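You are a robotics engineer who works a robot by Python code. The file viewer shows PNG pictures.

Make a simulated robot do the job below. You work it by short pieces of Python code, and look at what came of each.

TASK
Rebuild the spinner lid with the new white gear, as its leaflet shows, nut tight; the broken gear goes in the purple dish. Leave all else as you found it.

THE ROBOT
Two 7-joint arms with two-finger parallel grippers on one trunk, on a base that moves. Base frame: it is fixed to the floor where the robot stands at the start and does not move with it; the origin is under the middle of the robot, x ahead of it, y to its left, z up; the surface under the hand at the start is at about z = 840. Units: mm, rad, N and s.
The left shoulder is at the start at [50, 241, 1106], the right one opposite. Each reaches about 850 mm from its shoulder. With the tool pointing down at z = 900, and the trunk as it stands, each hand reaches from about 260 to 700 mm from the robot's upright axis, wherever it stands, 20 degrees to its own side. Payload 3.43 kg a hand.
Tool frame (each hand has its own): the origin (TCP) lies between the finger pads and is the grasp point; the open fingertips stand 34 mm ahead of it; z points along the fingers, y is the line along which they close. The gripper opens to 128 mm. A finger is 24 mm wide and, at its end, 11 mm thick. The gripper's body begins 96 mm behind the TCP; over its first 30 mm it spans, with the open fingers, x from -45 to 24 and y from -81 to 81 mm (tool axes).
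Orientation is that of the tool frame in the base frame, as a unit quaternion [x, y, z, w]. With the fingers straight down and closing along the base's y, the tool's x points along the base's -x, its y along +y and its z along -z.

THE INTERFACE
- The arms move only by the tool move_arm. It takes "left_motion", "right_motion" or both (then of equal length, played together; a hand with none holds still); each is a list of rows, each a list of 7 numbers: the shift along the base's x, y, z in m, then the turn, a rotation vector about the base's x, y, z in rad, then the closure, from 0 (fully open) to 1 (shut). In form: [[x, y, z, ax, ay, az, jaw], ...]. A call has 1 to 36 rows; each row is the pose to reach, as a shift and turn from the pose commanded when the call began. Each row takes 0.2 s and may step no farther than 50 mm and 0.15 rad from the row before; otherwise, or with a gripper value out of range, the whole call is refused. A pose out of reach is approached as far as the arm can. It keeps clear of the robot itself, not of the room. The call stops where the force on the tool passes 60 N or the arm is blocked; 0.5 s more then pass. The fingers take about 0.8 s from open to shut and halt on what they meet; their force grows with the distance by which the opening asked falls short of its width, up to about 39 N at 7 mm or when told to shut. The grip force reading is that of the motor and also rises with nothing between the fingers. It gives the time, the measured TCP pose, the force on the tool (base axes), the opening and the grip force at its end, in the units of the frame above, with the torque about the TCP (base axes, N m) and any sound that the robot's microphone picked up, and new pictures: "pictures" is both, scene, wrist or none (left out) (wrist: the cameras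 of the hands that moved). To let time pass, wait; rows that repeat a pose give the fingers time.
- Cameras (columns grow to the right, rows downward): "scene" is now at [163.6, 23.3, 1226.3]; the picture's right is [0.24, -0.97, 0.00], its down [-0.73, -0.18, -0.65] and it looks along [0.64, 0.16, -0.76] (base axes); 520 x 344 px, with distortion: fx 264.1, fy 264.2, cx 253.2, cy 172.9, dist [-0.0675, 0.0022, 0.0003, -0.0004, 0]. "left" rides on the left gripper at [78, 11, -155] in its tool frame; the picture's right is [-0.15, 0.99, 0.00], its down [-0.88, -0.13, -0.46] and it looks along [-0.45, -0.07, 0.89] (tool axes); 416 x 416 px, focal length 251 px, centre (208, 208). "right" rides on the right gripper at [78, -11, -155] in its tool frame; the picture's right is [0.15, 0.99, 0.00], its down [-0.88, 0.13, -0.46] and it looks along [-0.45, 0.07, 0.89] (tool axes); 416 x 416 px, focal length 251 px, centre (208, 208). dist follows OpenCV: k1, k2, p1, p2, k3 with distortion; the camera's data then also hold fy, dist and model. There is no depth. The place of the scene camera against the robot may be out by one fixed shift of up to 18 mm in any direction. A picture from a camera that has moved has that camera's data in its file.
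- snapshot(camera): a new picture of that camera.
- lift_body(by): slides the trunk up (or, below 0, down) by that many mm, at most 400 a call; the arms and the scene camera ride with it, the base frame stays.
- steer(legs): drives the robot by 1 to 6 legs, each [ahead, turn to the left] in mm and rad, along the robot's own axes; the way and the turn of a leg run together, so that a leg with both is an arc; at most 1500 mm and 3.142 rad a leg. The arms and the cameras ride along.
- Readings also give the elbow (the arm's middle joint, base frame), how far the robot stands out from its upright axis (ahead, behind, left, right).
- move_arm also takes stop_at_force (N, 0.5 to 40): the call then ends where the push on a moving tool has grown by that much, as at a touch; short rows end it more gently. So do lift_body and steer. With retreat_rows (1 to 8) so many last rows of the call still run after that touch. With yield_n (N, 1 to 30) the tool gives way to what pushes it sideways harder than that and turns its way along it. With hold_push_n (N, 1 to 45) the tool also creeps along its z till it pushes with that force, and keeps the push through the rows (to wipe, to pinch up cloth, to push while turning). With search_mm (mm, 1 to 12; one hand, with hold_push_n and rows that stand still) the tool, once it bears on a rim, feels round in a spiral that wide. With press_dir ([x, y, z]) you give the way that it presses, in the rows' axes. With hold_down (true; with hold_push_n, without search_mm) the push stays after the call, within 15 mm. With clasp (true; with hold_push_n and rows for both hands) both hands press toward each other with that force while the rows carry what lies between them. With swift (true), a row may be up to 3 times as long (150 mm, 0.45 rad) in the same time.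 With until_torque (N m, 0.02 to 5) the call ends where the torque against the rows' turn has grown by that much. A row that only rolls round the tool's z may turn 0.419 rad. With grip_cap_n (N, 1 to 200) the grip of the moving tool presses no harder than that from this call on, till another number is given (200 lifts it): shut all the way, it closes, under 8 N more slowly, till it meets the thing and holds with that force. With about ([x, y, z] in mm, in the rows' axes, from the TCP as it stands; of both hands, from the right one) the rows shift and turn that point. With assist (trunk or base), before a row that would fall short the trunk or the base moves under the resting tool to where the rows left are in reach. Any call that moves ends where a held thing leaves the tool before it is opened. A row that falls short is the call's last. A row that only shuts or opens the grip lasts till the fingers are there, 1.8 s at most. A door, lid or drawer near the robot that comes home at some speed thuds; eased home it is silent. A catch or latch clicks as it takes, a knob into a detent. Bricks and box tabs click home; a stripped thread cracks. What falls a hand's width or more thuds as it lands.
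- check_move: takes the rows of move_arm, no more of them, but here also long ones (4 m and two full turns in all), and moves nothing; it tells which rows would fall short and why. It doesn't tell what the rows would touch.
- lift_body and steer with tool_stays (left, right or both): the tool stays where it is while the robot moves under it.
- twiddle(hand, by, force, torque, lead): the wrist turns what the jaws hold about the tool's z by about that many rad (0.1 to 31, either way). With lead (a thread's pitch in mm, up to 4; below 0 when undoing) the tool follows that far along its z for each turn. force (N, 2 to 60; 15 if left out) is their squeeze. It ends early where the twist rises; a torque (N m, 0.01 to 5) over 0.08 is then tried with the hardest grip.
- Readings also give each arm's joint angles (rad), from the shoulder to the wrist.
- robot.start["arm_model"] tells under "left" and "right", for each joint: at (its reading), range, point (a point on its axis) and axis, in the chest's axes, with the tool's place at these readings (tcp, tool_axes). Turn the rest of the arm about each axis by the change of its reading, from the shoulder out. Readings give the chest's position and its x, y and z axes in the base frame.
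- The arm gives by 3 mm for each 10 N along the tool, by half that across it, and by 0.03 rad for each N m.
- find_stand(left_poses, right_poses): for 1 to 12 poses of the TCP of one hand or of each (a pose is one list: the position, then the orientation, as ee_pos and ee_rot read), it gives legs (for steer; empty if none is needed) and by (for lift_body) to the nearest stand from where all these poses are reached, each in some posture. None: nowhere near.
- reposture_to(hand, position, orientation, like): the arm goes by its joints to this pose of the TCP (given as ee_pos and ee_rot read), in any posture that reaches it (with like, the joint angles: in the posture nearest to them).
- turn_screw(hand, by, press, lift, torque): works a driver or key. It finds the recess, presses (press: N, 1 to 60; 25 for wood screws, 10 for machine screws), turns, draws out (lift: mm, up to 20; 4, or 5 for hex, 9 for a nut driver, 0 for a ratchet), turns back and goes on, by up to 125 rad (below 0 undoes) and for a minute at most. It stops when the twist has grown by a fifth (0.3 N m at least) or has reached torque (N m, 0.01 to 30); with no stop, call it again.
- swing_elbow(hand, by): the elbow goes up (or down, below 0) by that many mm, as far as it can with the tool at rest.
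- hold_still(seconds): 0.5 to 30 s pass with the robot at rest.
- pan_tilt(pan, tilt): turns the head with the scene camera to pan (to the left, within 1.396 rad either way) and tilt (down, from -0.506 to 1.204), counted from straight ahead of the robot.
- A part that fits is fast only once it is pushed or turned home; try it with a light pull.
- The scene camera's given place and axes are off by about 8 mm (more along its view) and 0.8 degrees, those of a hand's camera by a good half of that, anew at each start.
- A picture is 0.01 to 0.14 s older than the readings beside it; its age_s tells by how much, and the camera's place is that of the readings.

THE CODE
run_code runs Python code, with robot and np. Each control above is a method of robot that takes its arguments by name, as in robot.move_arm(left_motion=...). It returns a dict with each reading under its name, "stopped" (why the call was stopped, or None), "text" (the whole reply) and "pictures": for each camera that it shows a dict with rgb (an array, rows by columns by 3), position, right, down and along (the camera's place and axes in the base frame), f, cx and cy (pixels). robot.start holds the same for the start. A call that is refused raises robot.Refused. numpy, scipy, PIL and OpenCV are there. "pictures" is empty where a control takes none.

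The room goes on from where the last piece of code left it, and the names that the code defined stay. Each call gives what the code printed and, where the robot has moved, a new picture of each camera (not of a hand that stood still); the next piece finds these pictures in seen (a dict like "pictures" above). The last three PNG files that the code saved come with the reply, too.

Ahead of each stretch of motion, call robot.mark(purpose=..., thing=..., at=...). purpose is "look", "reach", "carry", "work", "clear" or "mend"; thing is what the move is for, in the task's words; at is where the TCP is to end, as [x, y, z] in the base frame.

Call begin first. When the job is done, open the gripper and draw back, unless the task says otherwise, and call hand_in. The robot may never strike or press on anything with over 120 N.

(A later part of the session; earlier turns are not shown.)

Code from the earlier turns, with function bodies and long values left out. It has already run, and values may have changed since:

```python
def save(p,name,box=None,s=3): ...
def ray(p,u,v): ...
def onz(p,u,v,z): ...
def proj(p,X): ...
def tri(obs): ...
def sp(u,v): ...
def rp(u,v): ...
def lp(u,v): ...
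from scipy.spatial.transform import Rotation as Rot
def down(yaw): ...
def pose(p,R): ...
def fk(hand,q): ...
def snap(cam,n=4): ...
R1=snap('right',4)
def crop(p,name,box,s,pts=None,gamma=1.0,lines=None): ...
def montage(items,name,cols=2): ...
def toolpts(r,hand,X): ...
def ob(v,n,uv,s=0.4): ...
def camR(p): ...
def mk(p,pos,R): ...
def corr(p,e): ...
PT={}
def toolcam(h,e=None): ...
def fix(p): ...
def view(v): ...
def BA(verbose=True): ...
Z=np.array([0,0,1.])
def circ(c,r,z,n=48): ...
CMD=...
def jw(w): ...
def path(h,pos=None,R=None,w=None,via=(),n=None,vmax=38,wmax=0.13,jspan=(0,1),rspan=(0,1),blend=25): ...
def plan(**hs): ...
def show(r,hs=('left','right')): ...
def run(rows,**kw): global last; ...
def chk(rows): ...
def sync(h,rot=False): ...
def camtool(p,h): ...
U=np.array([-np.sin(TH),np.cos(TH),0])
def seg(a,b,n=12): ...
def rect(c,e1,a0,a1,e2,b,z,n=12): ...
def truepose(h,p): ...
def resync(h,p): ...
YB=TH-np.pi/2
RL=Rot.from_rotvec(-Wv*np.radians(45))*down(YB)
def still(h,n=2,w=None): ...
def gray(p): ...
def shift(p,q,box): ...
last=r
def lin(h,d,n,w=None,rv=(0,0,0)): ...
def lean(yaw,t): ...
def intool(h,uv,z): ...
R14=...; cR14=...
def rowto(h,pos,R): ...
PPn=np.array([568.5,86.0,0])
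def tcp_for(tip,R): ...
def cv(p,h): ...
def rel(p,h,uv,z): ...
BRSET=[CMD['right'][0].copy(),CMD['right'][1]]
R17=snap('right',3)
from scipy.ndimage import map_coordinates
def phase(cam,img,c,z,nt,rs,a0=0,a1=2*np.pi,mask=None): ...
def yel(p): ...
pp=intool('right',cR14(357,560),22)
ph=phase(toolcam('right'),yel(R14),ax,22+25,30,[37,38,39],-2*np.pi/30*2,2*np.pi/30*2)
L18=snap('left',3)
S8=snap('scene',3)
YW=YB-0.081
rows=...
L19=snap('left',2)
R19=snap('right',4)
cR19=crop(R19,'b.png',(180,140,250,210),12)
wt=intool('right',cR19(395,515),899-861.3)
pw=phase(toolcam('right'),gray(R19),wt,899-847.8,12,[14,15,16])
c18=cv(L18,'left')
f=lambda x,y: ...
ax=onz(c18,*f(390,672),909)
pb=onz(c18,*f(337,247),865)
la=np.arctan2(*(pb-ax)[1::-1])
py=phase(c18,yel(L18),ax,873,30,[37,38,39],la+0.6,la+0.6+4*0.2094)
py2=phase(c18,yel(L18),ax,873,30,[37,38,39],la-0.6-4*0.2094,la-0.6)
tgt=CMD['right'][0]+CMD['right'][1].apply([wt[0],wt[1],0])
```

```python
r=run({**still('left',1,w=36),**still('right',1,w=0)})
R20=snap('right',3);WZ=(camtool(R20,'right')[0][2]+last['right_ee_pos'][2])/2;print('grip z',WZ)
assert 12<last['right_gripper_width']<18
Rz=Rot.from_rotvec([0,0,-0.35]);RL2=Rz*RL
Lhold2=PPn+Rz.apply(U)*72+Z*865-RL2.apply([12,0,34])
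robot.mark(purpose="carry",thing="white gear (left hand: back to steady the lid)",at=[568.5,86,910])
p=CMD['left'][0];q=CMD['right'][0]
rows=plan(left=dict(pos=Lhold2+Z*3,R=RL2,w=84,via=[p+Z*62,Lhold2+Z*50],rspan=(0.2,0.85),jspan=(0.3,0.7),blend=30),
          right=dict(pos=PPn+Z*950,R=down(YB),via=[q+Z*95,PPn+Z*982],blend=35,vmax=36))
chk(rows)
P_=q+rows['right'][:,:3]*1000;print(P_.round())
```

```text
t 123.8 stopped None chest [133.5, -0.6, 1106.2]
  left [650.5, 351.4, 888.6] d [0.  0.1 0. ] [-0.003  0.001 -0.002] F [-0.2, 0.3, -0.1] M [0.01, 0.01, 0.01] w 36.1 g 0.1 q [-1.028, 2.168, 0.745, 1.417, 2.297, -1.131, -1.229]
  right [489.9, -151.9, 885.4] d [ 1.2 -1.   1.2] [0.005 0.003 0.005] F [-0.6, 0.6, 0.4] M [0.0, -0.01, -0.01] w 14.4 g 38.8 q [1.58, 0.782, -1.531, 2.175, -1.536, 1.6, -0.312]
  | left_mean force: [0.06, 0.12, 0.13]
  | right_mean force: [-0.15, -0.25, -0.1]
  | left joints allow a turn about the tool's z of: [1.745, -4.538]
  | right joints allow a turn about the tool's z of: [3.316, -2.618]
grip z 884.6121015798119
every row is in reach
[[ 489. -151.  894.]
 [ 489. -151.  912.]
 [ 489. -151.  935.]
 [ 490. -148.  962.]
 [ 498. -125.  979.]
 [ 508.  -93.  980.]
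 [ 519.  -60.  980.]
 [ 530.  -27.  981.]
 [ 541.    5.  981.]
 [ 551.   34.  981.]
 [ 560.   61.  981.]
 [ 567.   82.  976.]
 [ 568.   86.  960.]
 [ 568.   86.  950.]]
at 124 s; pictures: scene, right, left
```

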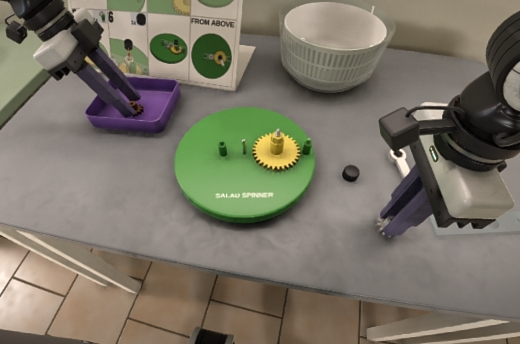

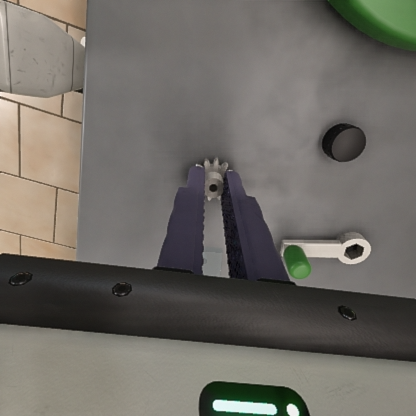

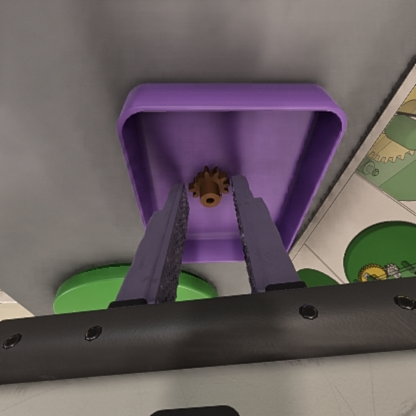

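```python
r=run(rows)
robot.mark(purpose="work",thing="spinner lid (hold it down)",at=Lhold2.round(1).tolist())
r=run(still('left',4),hold_push_n=14,hold_down=True,press_dir=[0,0,-1])
R21=snap('right',4);L21=snap('left',4);S9=snap('scene',3);print(camtool(R21,'right')[0],camtool(L21,'left')[0])
cR21=crop(R21,'b.png',(160,110,270,260),7);cL21=crop(L21,'a.png',(140,180,270,300),8);cS9=crop(S9,'c.png',(200,100,330,180),9)
```

```text
t 127.0 stopped None chest [133.5, -0.6, 1106.1]
  left [580.6, 171.5, 900.3] d [ 0.2 -1.2 -0.2] [ 0.002  0.002 -0.002] F [-0.1, 0.2, 0.4] M [-0.02, -0.05, -0.02] w 83.7 g 0.1 q [-1.154, 2.19, 0.874, 1.7, 2.634, -0.972, -1.503]
  right [569.5, 85.2, 949.3] d [ 1.  -0.8 -0.7] [0.01  0.002 0.002] F [-0.5, 0.2, 0.4] M [0.02, 0.0, 0.02] w 14.4 g 38.7 q [1.719, -0.051, -1.501, 1.297, -1.44, 1.662, -0.424]
  | left joints allow a turn about the tool's z of: [1.396, -4.538]
  | right joints allow a turn about the tool's z of: [3.491, -2.443]
t 127.9 stopped None chest [133.2, 1.0, 1106.7]
  left [579.8, 170.2, 897.7] d [-0.6 -2.5 -2.8] [-0.012  0.002 -0.002] F [-1.2, -0.6, 13.5] M [-0.19, 0.19, -0.01] w 83.7 g 0.1 q [-1.173, 2.189, 0.88, 1.689, 2.644, -0.97, -1.524]
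  right [569.6, 85.8, 949.8] d [ 1.1 -0.2 -0.2] [ 0.01   0.002 -0.001] F [0.3, 0.4, -0.4] M [0.05, 0.01, 0.0] w 14.4 g 38.9 q [1.719, -0.051, -1.501, 1.299, -1.44, 1.662, -0.422]
  | left_mean force: [-0.26, 1.22, 10.93]
  | right_mean force: [-0.05, -0.08, -0.09]
  | left joints allow a turn about the tool's z of: [1.396, -4.712]
[569.65978793  83.10950387 949.52135909] [580.73831602 171.01727232 898.36675157]
at 128 s; pictures: scene, right, left, b.png, a.png, c.png
```

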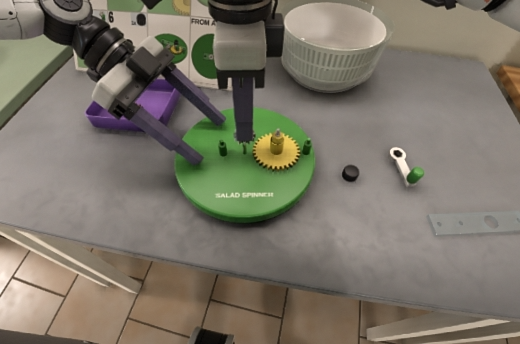

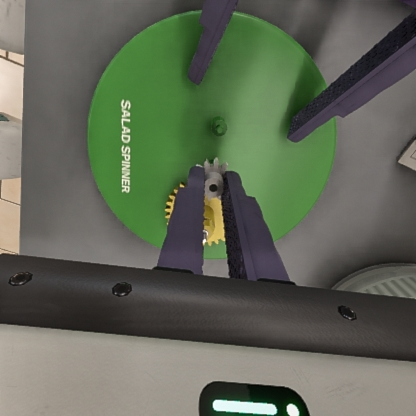

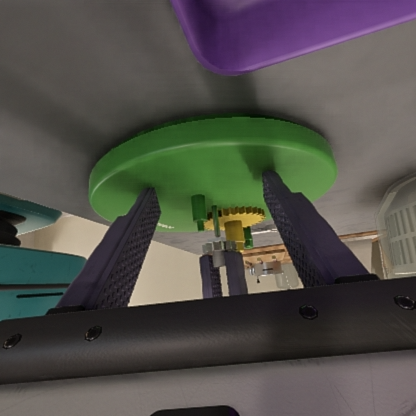

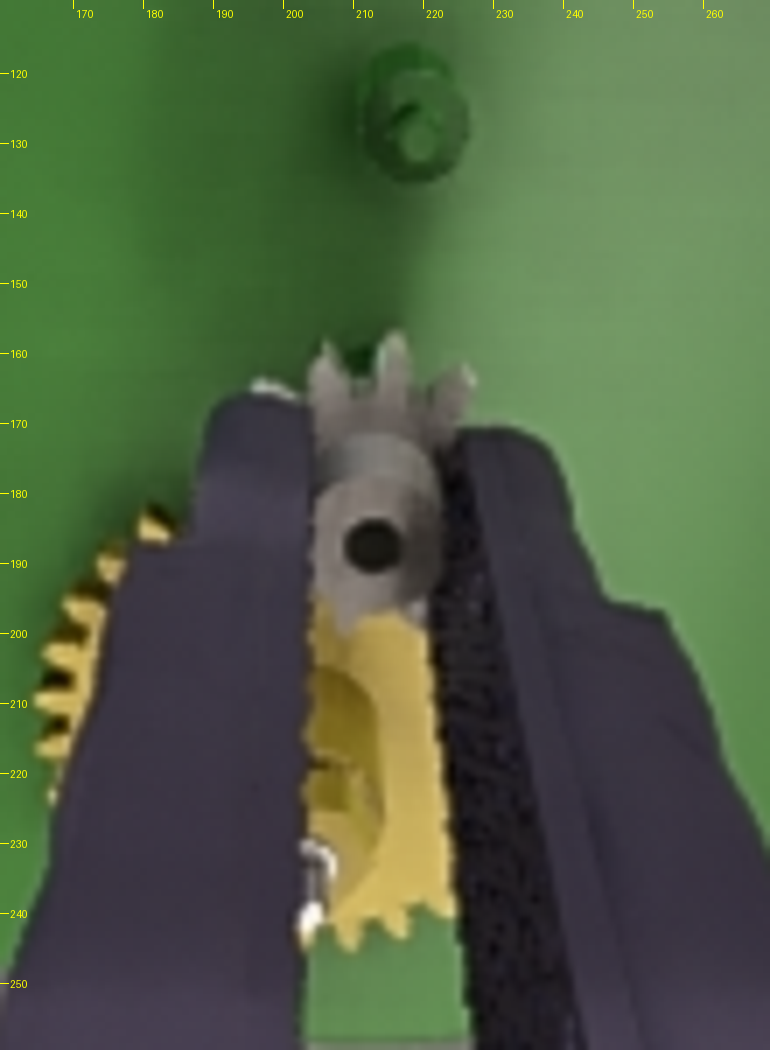

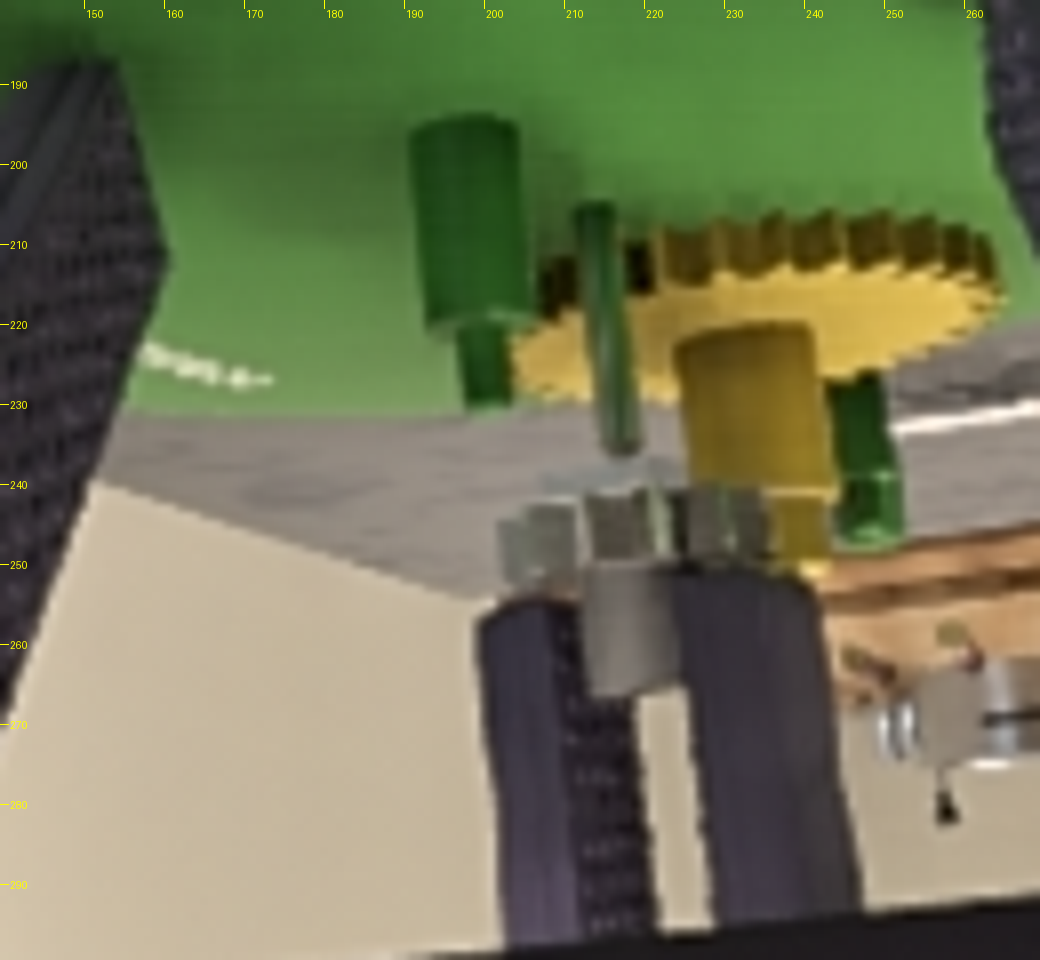

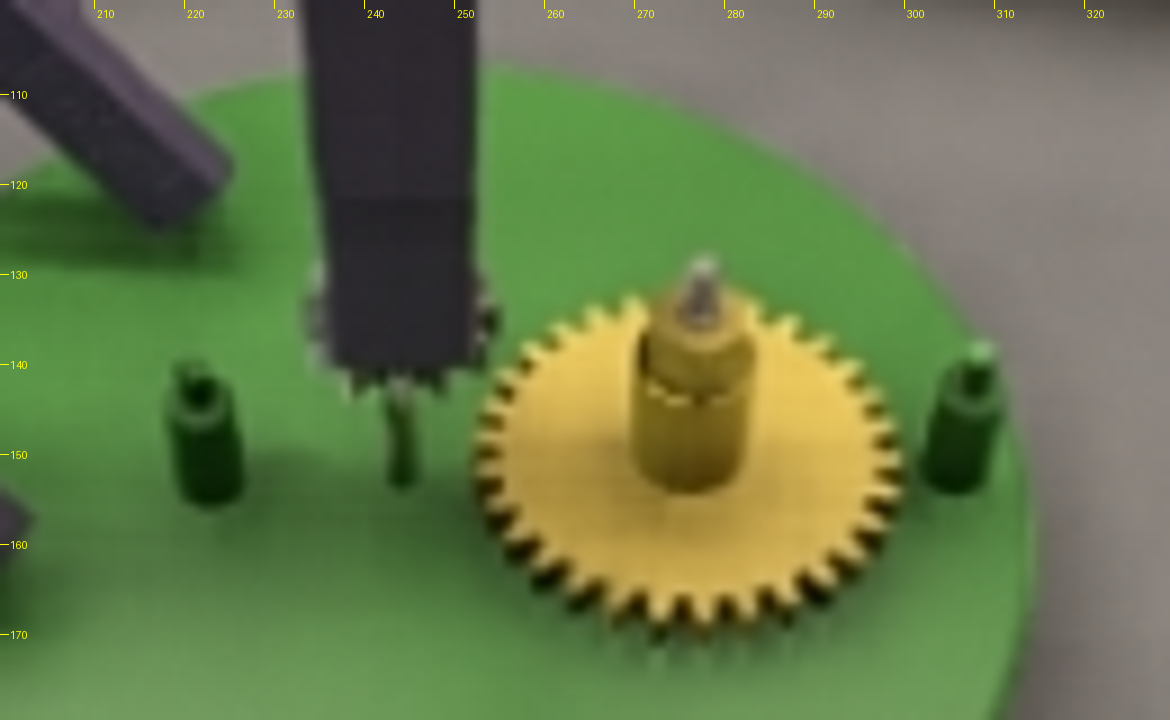

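```python
c=cv(R21,'right');a,b=camtool(R21,'right');print((b*down(YB).inv()).as_rotvec())
pl=onz(c,*cR21(417,136),898.3);pls=onz(c,*cR21(415,126),889);st=onz(c,*cR21(310,918),921);ax=onz(c,*cR21(311,863),909);pb=onz(c,*cR21(358,364),865)
print(pl,pls,st,ax,pb)
pin=pl+(ax-pl)*35.5/88.2;print('pin',pin,np.linalg.norm((ax-pl)[:2]))
wt=intool('right',cR21(373,545),23.1);bore=a+b.apply(wt);print('bore',wt,bore,bore-pin)
print('white phase',phase(toolcam('right'),gray(R21),wt,36.7,12,[14,15,16],-np.pi/6,np.pi/6))
la=np.arctan2(*(pl-ax)[1::-1]);print('line',la-np.pi/2)
py=phase(c,yel(R21),ax,873,30,[37,38,39],la+0.9,la+0.9+4*0.2094);print((py[0]-la+0.1047)%0.20944-0.1047,py[1])
cl=cv(L21,'left');print(proj(cl,[[*pin[:2],865],[*pin[:2],898.5],[*pin[:2],909],[*bore[:2],909],[*bore[:2],926]]),cL21(594,207),cL21(621,452),cL21(634,530))
cs=cv(S9,'scene');print(proj(cs,[[*pin[:2],865],[*pin[:2],909],[*bore[:2],909]]),cS9(402,480),cS9(402,320))
```

```text
[ 0.00720913  0.00183961 -0.00037075]
[561.08311322 120.70903171 898.3       ] [561.41830567 120.36733216 889.        ] [580.8058976   34.03461419 921.        ] [580.74139576  34.23873202 909.        ] [568.22594308  85.31490819 865.        ]
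pin [568.9954605   85.90522628 902.60668934] 88.67672073357026
bore [ 0.96242458 -0.02840319 23.1       ] [569.38605414  84.21066966 926.42916189] [ 0.39059364 -1.69455662 23.82247255]
white phase (np.float64(0.030317584772234354), np.float64(15.967873971653608))
line 0.22354193899413688
-0.08534133557518374 14.199847739816052
[[214.64228339 205.02935649]
 [218.22932319 236.79114725]
 [219.41467866 247.28699187]
 [220.14394187 247.45153094]
 [222.1329599  264.92944028]] (213.75, 205.375) (217.125, 236.0) (218.75, 245.75)
[[243.9869126  152.70861035]
 [242.88676055 134.56838591]
 [244.00507122 134.53627313]] (244.16666666666666, 152.83333333333334) (244.16666666666666, 135.05555555555554)
at 128 s; pictures: none, as the robot has not moved
```

```python
robot.mark(purpose="carry",thing="white gear (onto its pin)",at=[568.5,86,910])
r=run(lin('right',[-0.45,1.45,-4],2))
R22=snap('right',4);L22=snap('left',4);S10=snap('scene',3);print(camtool(R22,'right')[0])
cR22=crop(R22,'b.png',(160,110,270,260),7);cL22=crop(L22,'a.png',(140,180,270,300),8);cS10=crop(S10,'c.png',(200,100,330,180),9)
print('PL',shift(R21,R22,(206,112,232,140)),'hub',shift(R21,R22,(204,200,221,248)),'gearL',shift(L21,L22,(197,252,245,275)),'pinL',shift(L21,L22,(186,190,240,232)),'S',shift(S9,S10,(228,105,258,138)))
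```

```text
t 129.0 stopped None chest [133.2, 1.0, 1107.0]
  left [579.9, 170.2, 897.7] d [-0.5 -2.5 -2.8] [-0.012  0.     0.002] F [0.3, 0.1, 13.0] M [-0.19, 0.22, 0.02] w 83.7 g 0.0 q [-1.155, 2.197, 0.855, 1.691, 2.663, -0.963, -1.538]
  right [567.4, 86.3, 944.7] d [-0.6 -1.2 -1.3] [ 0.01   0.002 -0.001] F [0.2, 0.1, -0.3] M [0.0, -0.02, 0.02] w 14.4 g 39.0 q [1.712, -0.054, -1.506, 1.299, -1.445, 1.655, -0.421]
  | right joints allow a turn about the tool's z of: [3.491, -2.443]
[568.76198473  85.42513609 945.50247193]
PL (array([0.43, 3.32]), 0.976) hub (array([0.1, 4.3]), 0.956) gearL (array([-1.7 , -4.14]), 0.951) pinL (array([-0.17,  0.02]), 0.993) S (array([-1.28,  2.12]), 0.956)
at 129 s; pictures: scene, right, b.png, a.png, c.png
```

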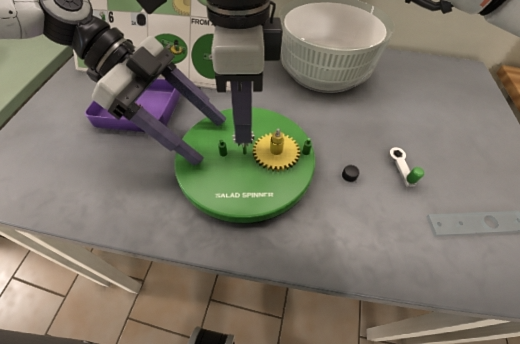

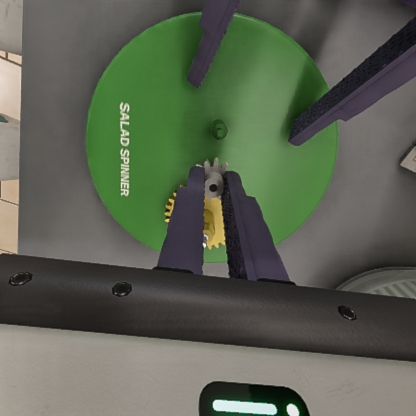

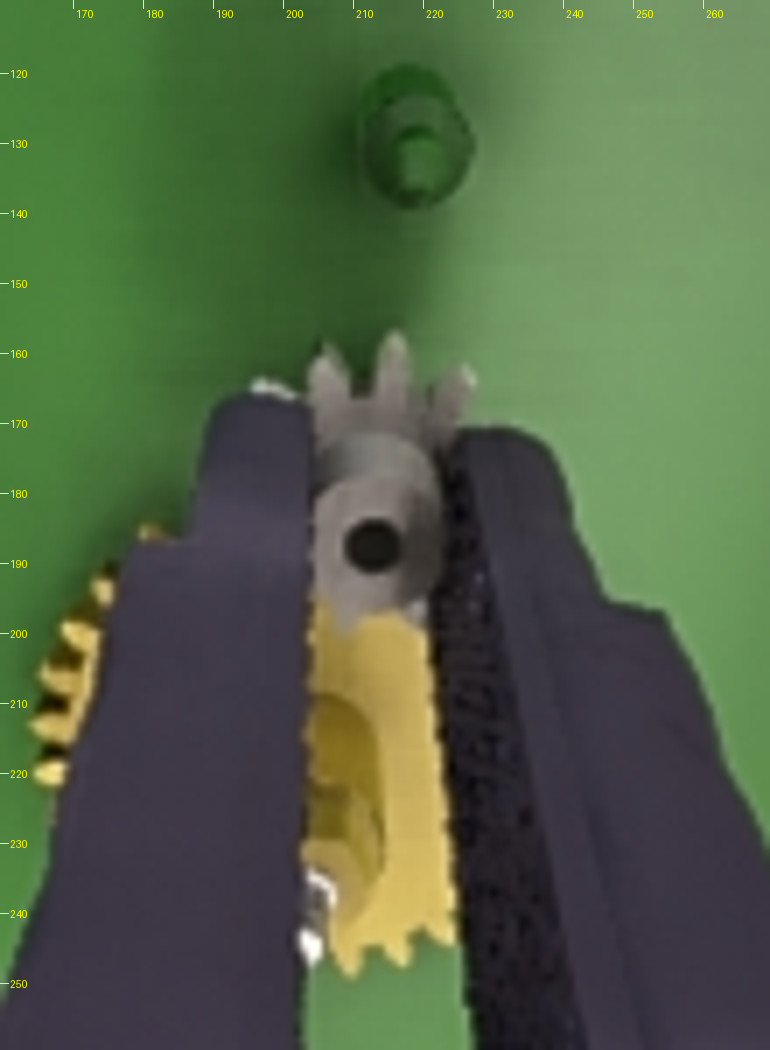

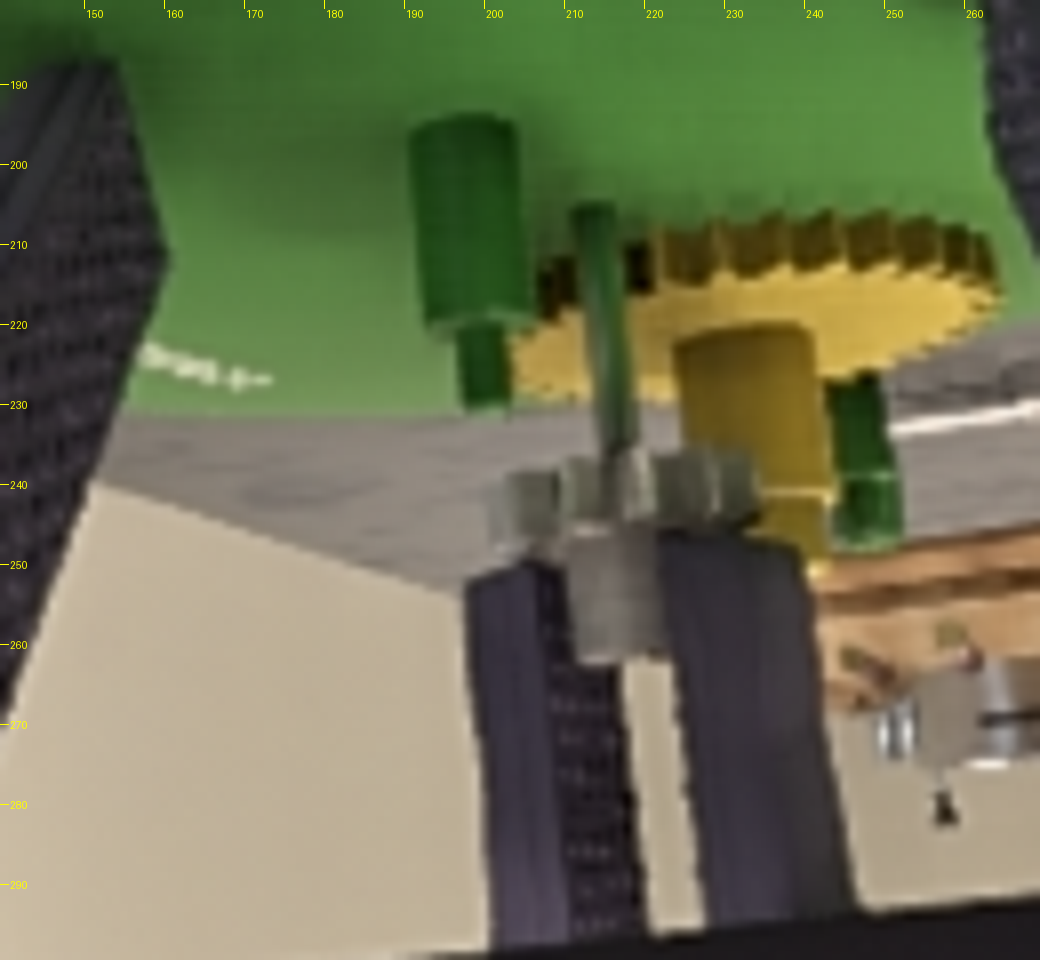

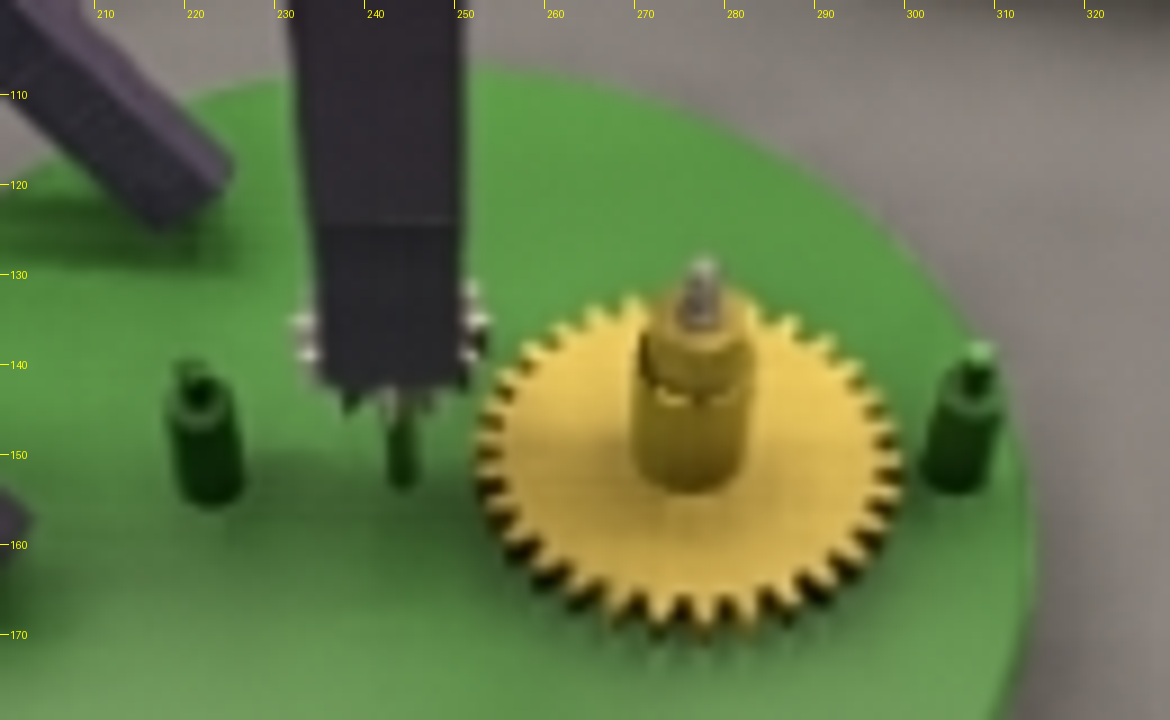

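```python
def ins(h,dx,dy,zs,rv=(0,0,0)): return {h:np.array([[dx/1000,dy/1000,-z/1000,*rv,CMD[h][2]] for z in zs])}
r=run(ins('right',0.4,-0.25,[0.3,1.5,3,5,8,12,16,20,24,27,29,31,33,35,36.5,38]),stop_at_force=4)
CMD['right'][0][2]=last['right_ee_pos'][2]
R23=snap('right',3);L23=snap('left',3);print(camtool(R23,'right')[0])
cR23=crop(R23,'b.png',(160,110,270,260),7);cL23=crop(L23,'a.png',(140,180,270,300),8)
```

```text
t 130.8 stopped stopped in row 6 (right hand): the force on the tool changed by as much as was asked; the commanded pose now lies on the row's line, as far along as the tool got chest [133.2, 1.0, 1107.0]
  left [579.9, 170.2, 897.7] d [-0.5 -2.5 -2.8] [-0.012  0.     0.002] F [-0.4, -0.3, 13.5] M [-0.22, 0.22, 0.01] w 83.7 g 0.1 q [-1.155, 2.197, 0.855, 1.691, 2.663, -0.963, -1.538]
  right [568.9, 85.6, 942.1] d [ 0.5 -1.6 34.1] [ 0.01   0.002 -0.001] F [0.6, -0.2, 0.7] M [0.04, 0.03, 0.0] w 14.4 g 39.0 q [1.705, -0.052, -1.511, 1.297, -1.45, 1.649, -0.422]
  | right joints allow a turn about the tool's z of: [3.491, -2.443]
  | stopped in row 6 (right hand): the force on the tool changed by as much as was asked; the commanded pose now lies on the row's line, as far along as the tool got
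[569.23526483  84.54055707 942.03859208]
at 131 s; pictures: scene, right, b.png, a.png
```

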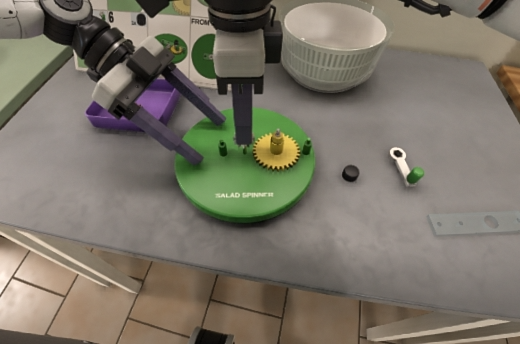

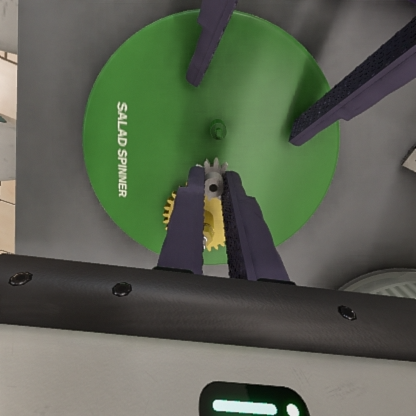

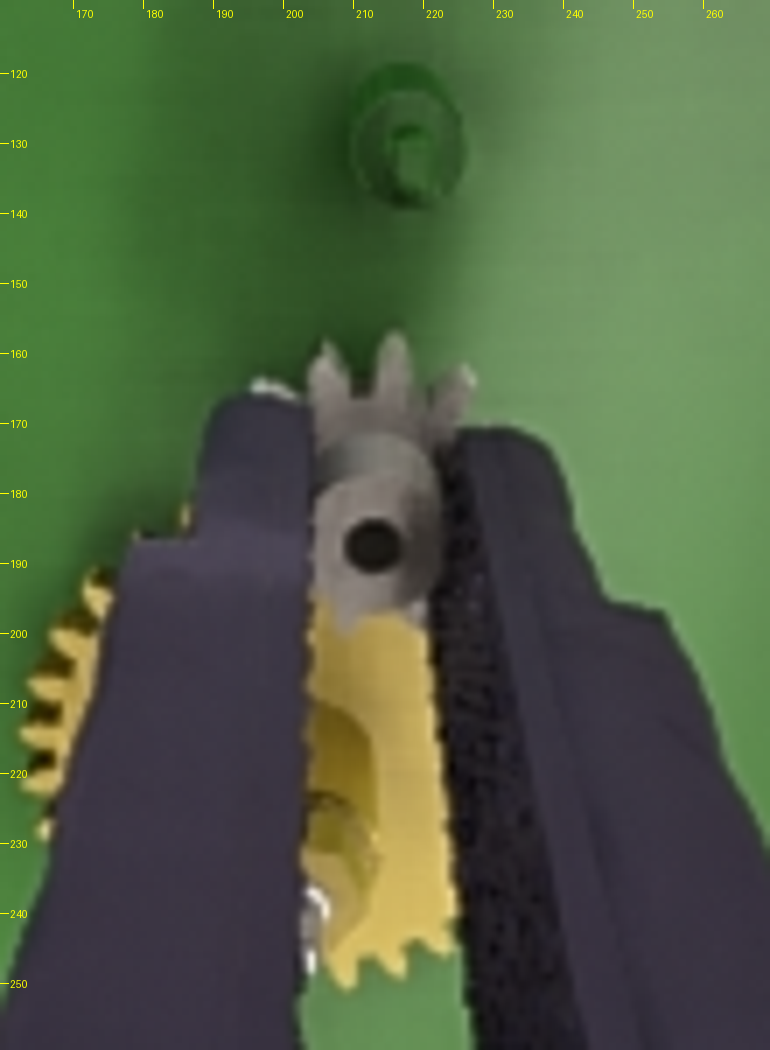

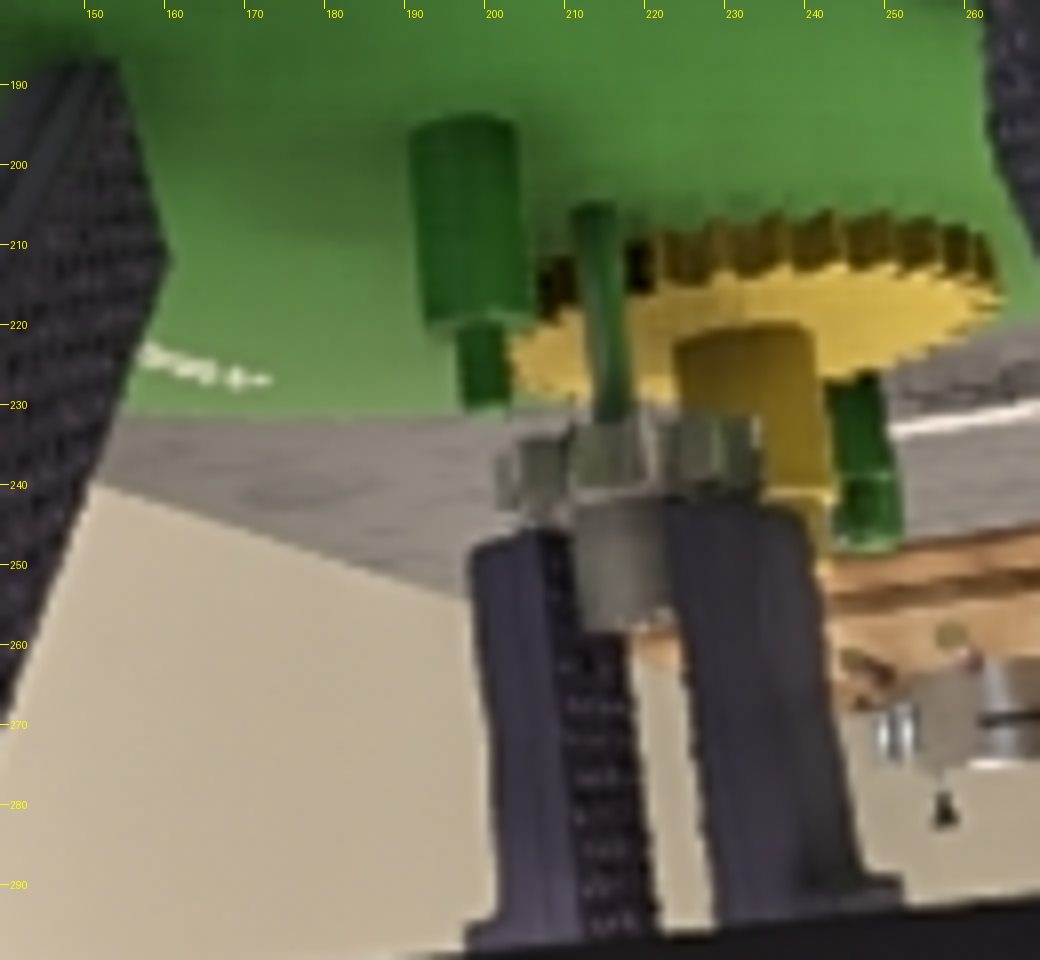

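```python
print('PL',shift(R21,R23,(206,112,232,140)),'gearL',shift(L22,L23,(196,248,244,271)),'pinL',shift(L22,L23,(186,190,240,228)))
robot.mark(purpose="work",thing="white gear (seat it on its pin)",at=[568.5,86,910])
r=run(still('right',4),hold_push_n=8,search_mm=2.5)
R24=snap('right',3);L24=snap('left',3);print(camtool(R24,'right')[0])
cR24=crop(R24,'b.png',(160,110,270,260),7);cL24=crop(L24,'a.png',(140,180,270,300),8)
```

```text
PL (array([-0.42,  3.39]), 0.962) gearL (array([ 0.77, -3.95]), 0.936) pinL (array([-0.03, -0.01]), 0.994)
t 150.0 stopped None chest [130.4, -1.1, 1105.9]
  left [580.3, 170.3, 898.2] d [-0.1 -2.4 -2.3] [-0.012  0.     0.002] F [0.6, -0.1, 13.8] M [-0.2, 0.26, -0.06] w 83.7 g 0.2 q [-1.157, 2.197, 0.855, 1.693, 2.663, -0.962, -1.538]
  right [565.9, 88.0, 910.1] d [ -2.5   0.8 -32. ] [ 0.    -0.    -0.016] F [-1.1, -6.6, 8.1] M [-0.07, -0.01, 0.06] w 14.7 g 39.5 q [1.658, -0.061, -1.553, 1.312, -1.487, 1.606, -0.389]
  | left_mean force: [0.45, 0.42, 14.13]
  | right_mean force: [-1.13, -0.55, 6.95]
  | right joints allow a turn about the tool's z of: [3.665, -2.443]
  | the right tool went since the first touch: [-3.0, 1.9, -0.2]
[564.87879858  87.06772729 909.52867956]
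at 150 s; pictures: scene, right, b.png, a.png
```

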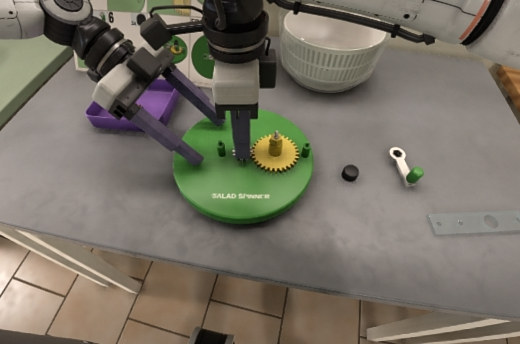

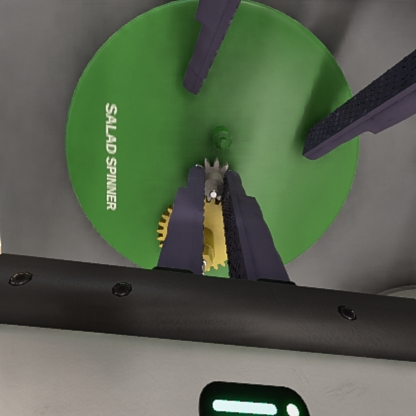

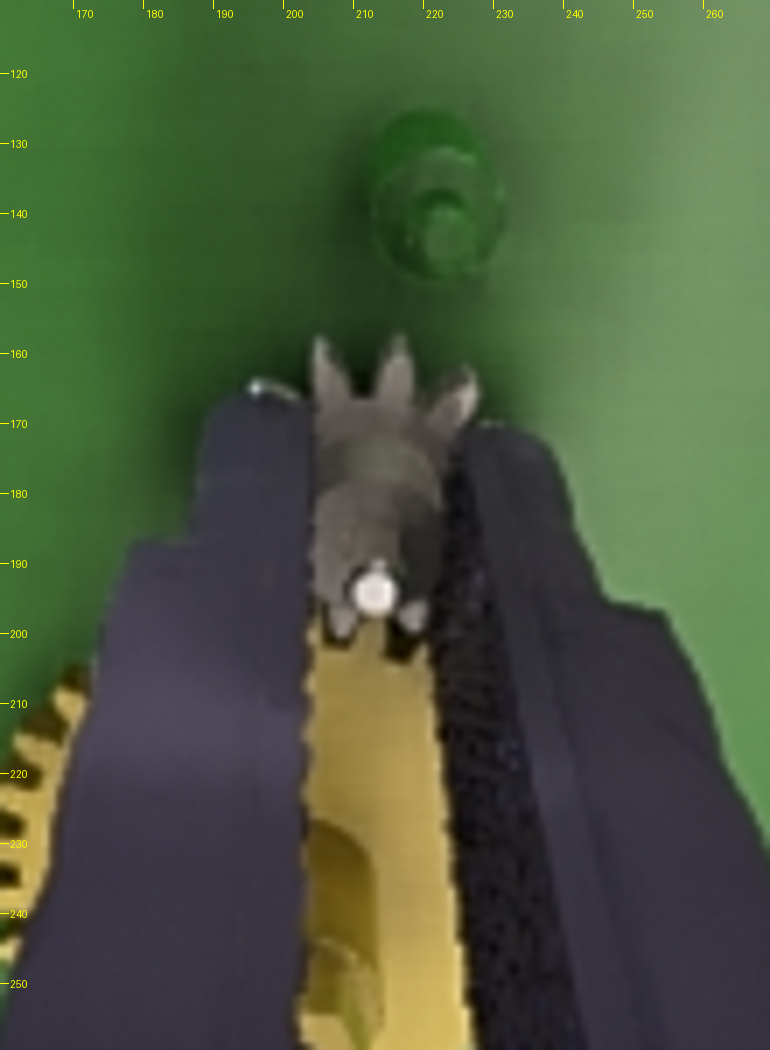

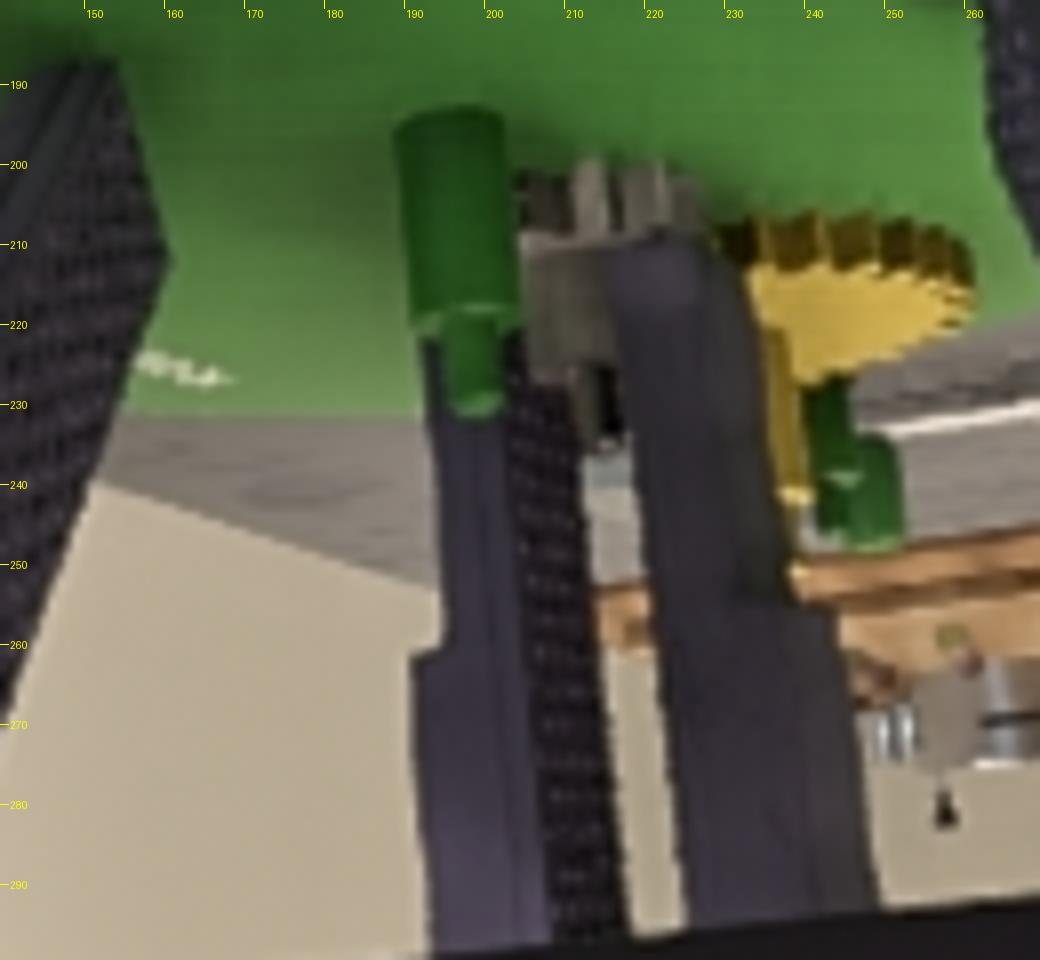

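```python
robot.mark(purpose="clear",thing="white gear",at=[566,88,960])
r=run(still('right',1,w=48))
R25=snap('right',4);resync('right',R25);print(CMD['right'][0],(CMD['right'][1]*down(YB).inv()).as_rotvec())
cR25=crop(R25,'b.png',(160,110,270,280),6)
L25=snap('left',3);cL25=crop(L25,'a.png',(140,180,270,300),8)
```

```text
t 151.1 stopped None chest [132.3, 0.5, 1106.8]
  left [580.7, 170.7, 898.2] d [ 0.3 -2.  -2.3] [-0.012  0.002 -0.002] F [0.1, 0.3, 14.9] M [-0.19, 0.21, 0.03] w 83.7 g 0.0 q [-1.155, 2.197, 0.855, 1.693, 2.663, -0.962, -1.538]
  right [565.7, 88.2, 908.6] d [ -2.7   1.  -33.5] [ 0.    -0.003 -0.016] F [-0.4, -1.1, 0.4] M [0.0, -0.01, 0.0] w 47.7 g 0.1 q [1.658, -0.061, -1.555, 1.316, -1.489, 1.602, -0.387]
  | left_mean force: [0.01, 0.29, 14.48]
  | right_mean force: [-0.61, -0.72, 0.7]
  | right joints allow a turn about the tool's z of: [3.491, -2.443]
[565.63011794  88.18290818 908.52489576] [ 0.00021243 -0.00250557 -0.01670131]
at 151 s; pictures: scene, right, b.png, a.png
```

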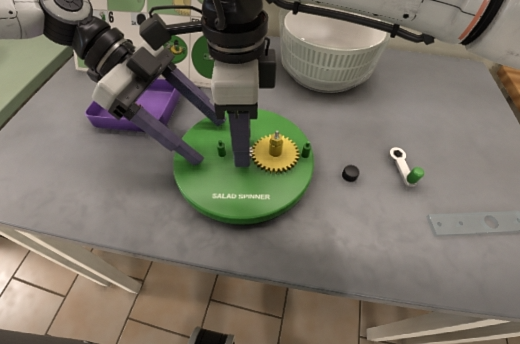

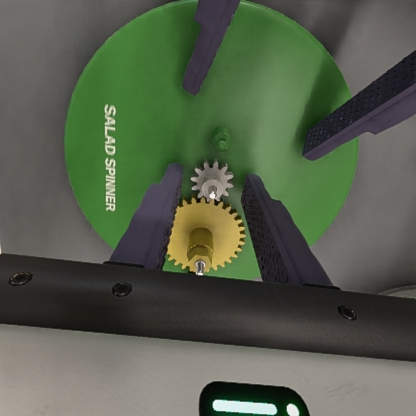

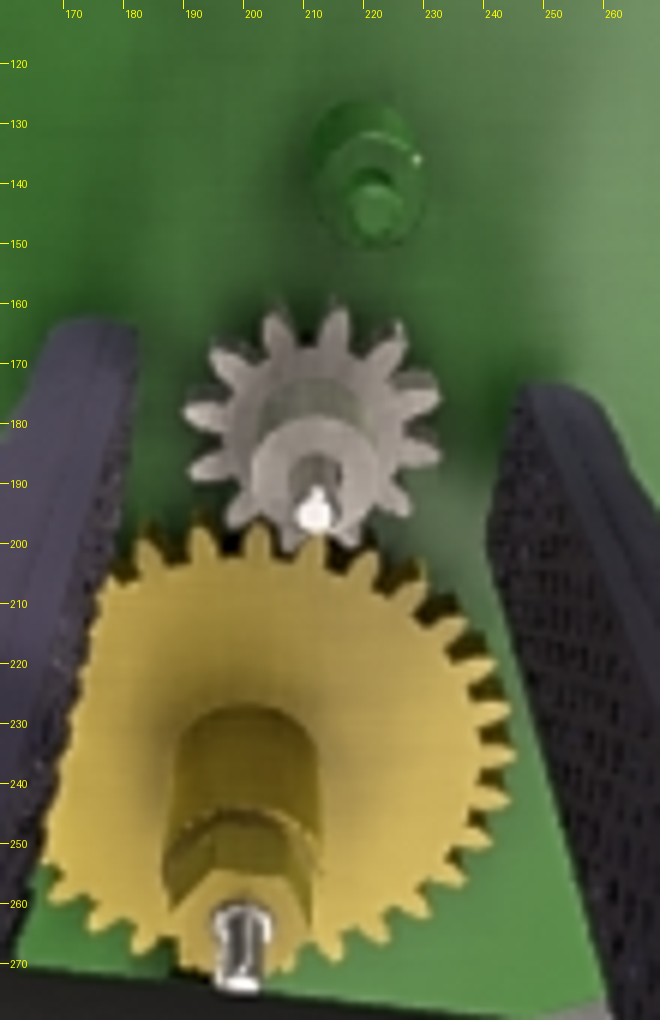

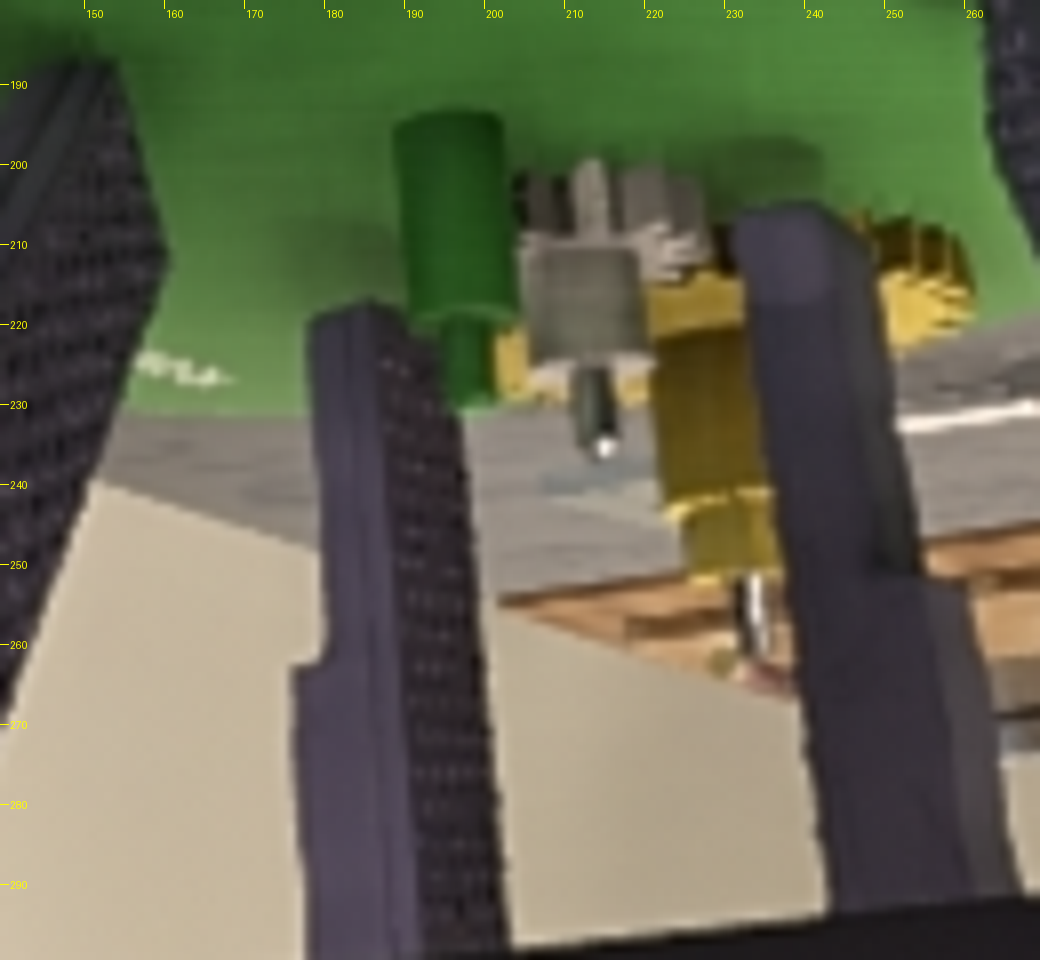

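```python
c=cv(R25,'right');pl=onz(c,*cR25(376,209),898.3);pp=onz(c,*cR25(315,514),898.3);ax=onz(c,*cR25(242,922),909)
print(pl,pp,ax,np.arctan2(*(pl-ax)[1::-1])-np.pi/2,camtool(R25,'right')[0])
robot.mark(purpose="reach",thing="clear bridge",at=[520,-300,875])
p=CMD['right'][0]
r=run(plan(right=dict(pos=BRSET[0]+Z*1.5,R=BRSET[1],via=[p+Z*72,BRSET[0]+Z*95],blend=30,vmax=38)))
R26=snap('right',4);print(camtool(R26,'right')[0])
montage([(R17,(150,40,290,275),4),(R26,(150,40,290,275),4)],'b.png');
print(shift(R17,R26,(198,52,266,100)),shift(R17,R26,(186,185,232,225)),shift(R17,R26,(335,45,410,95)))
```

```text
[558.63714801 123.54353715 898.3       ] [564.74686128  88.41418488 898.3       ] [573.58481874  37.39540835 909.        ] 0.17180080419914034 [565.56023588  88.16581635 908.44979153]
t 155.5 stopped None chest [133.0, -0.3, 1107.2]
  left [580.8, 170.7, 898.2] d [ 0.4 -2.  -2.3] [-0.012  0.002 -0.002] F [-0.5, -0.3, 14.8] M [-0.17, 0.26, -0.03] w 83.7 g 0.0 q [-1.157, 2.197, 0.855, 1.691, 2.665, -0.96, -1.539]
  right [519.2, -297.6, 875.5] d [-0.8  2.4 -1. ] [0.008 0.007 0.016] F [0.1, 0.2, 0.6] M [-0.02, 0.01, 0.05] w 47.7 g 0.2 q [1.494, 1.185, -1.471, 2.08, -1.573, 1.609, -0.902]
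  | right joints allow a turn about the tool's z of: [3.84, -2.094]
[ 519.15231652 -299.22267846  874.08241929]
(array([-0.34,  3.58]), 0.962) (array([-1.54,  2.28]), 0.985) (array([-2.03,  5.82]), 0.978)
at 155 s; pictures: scene, right, b.png
```

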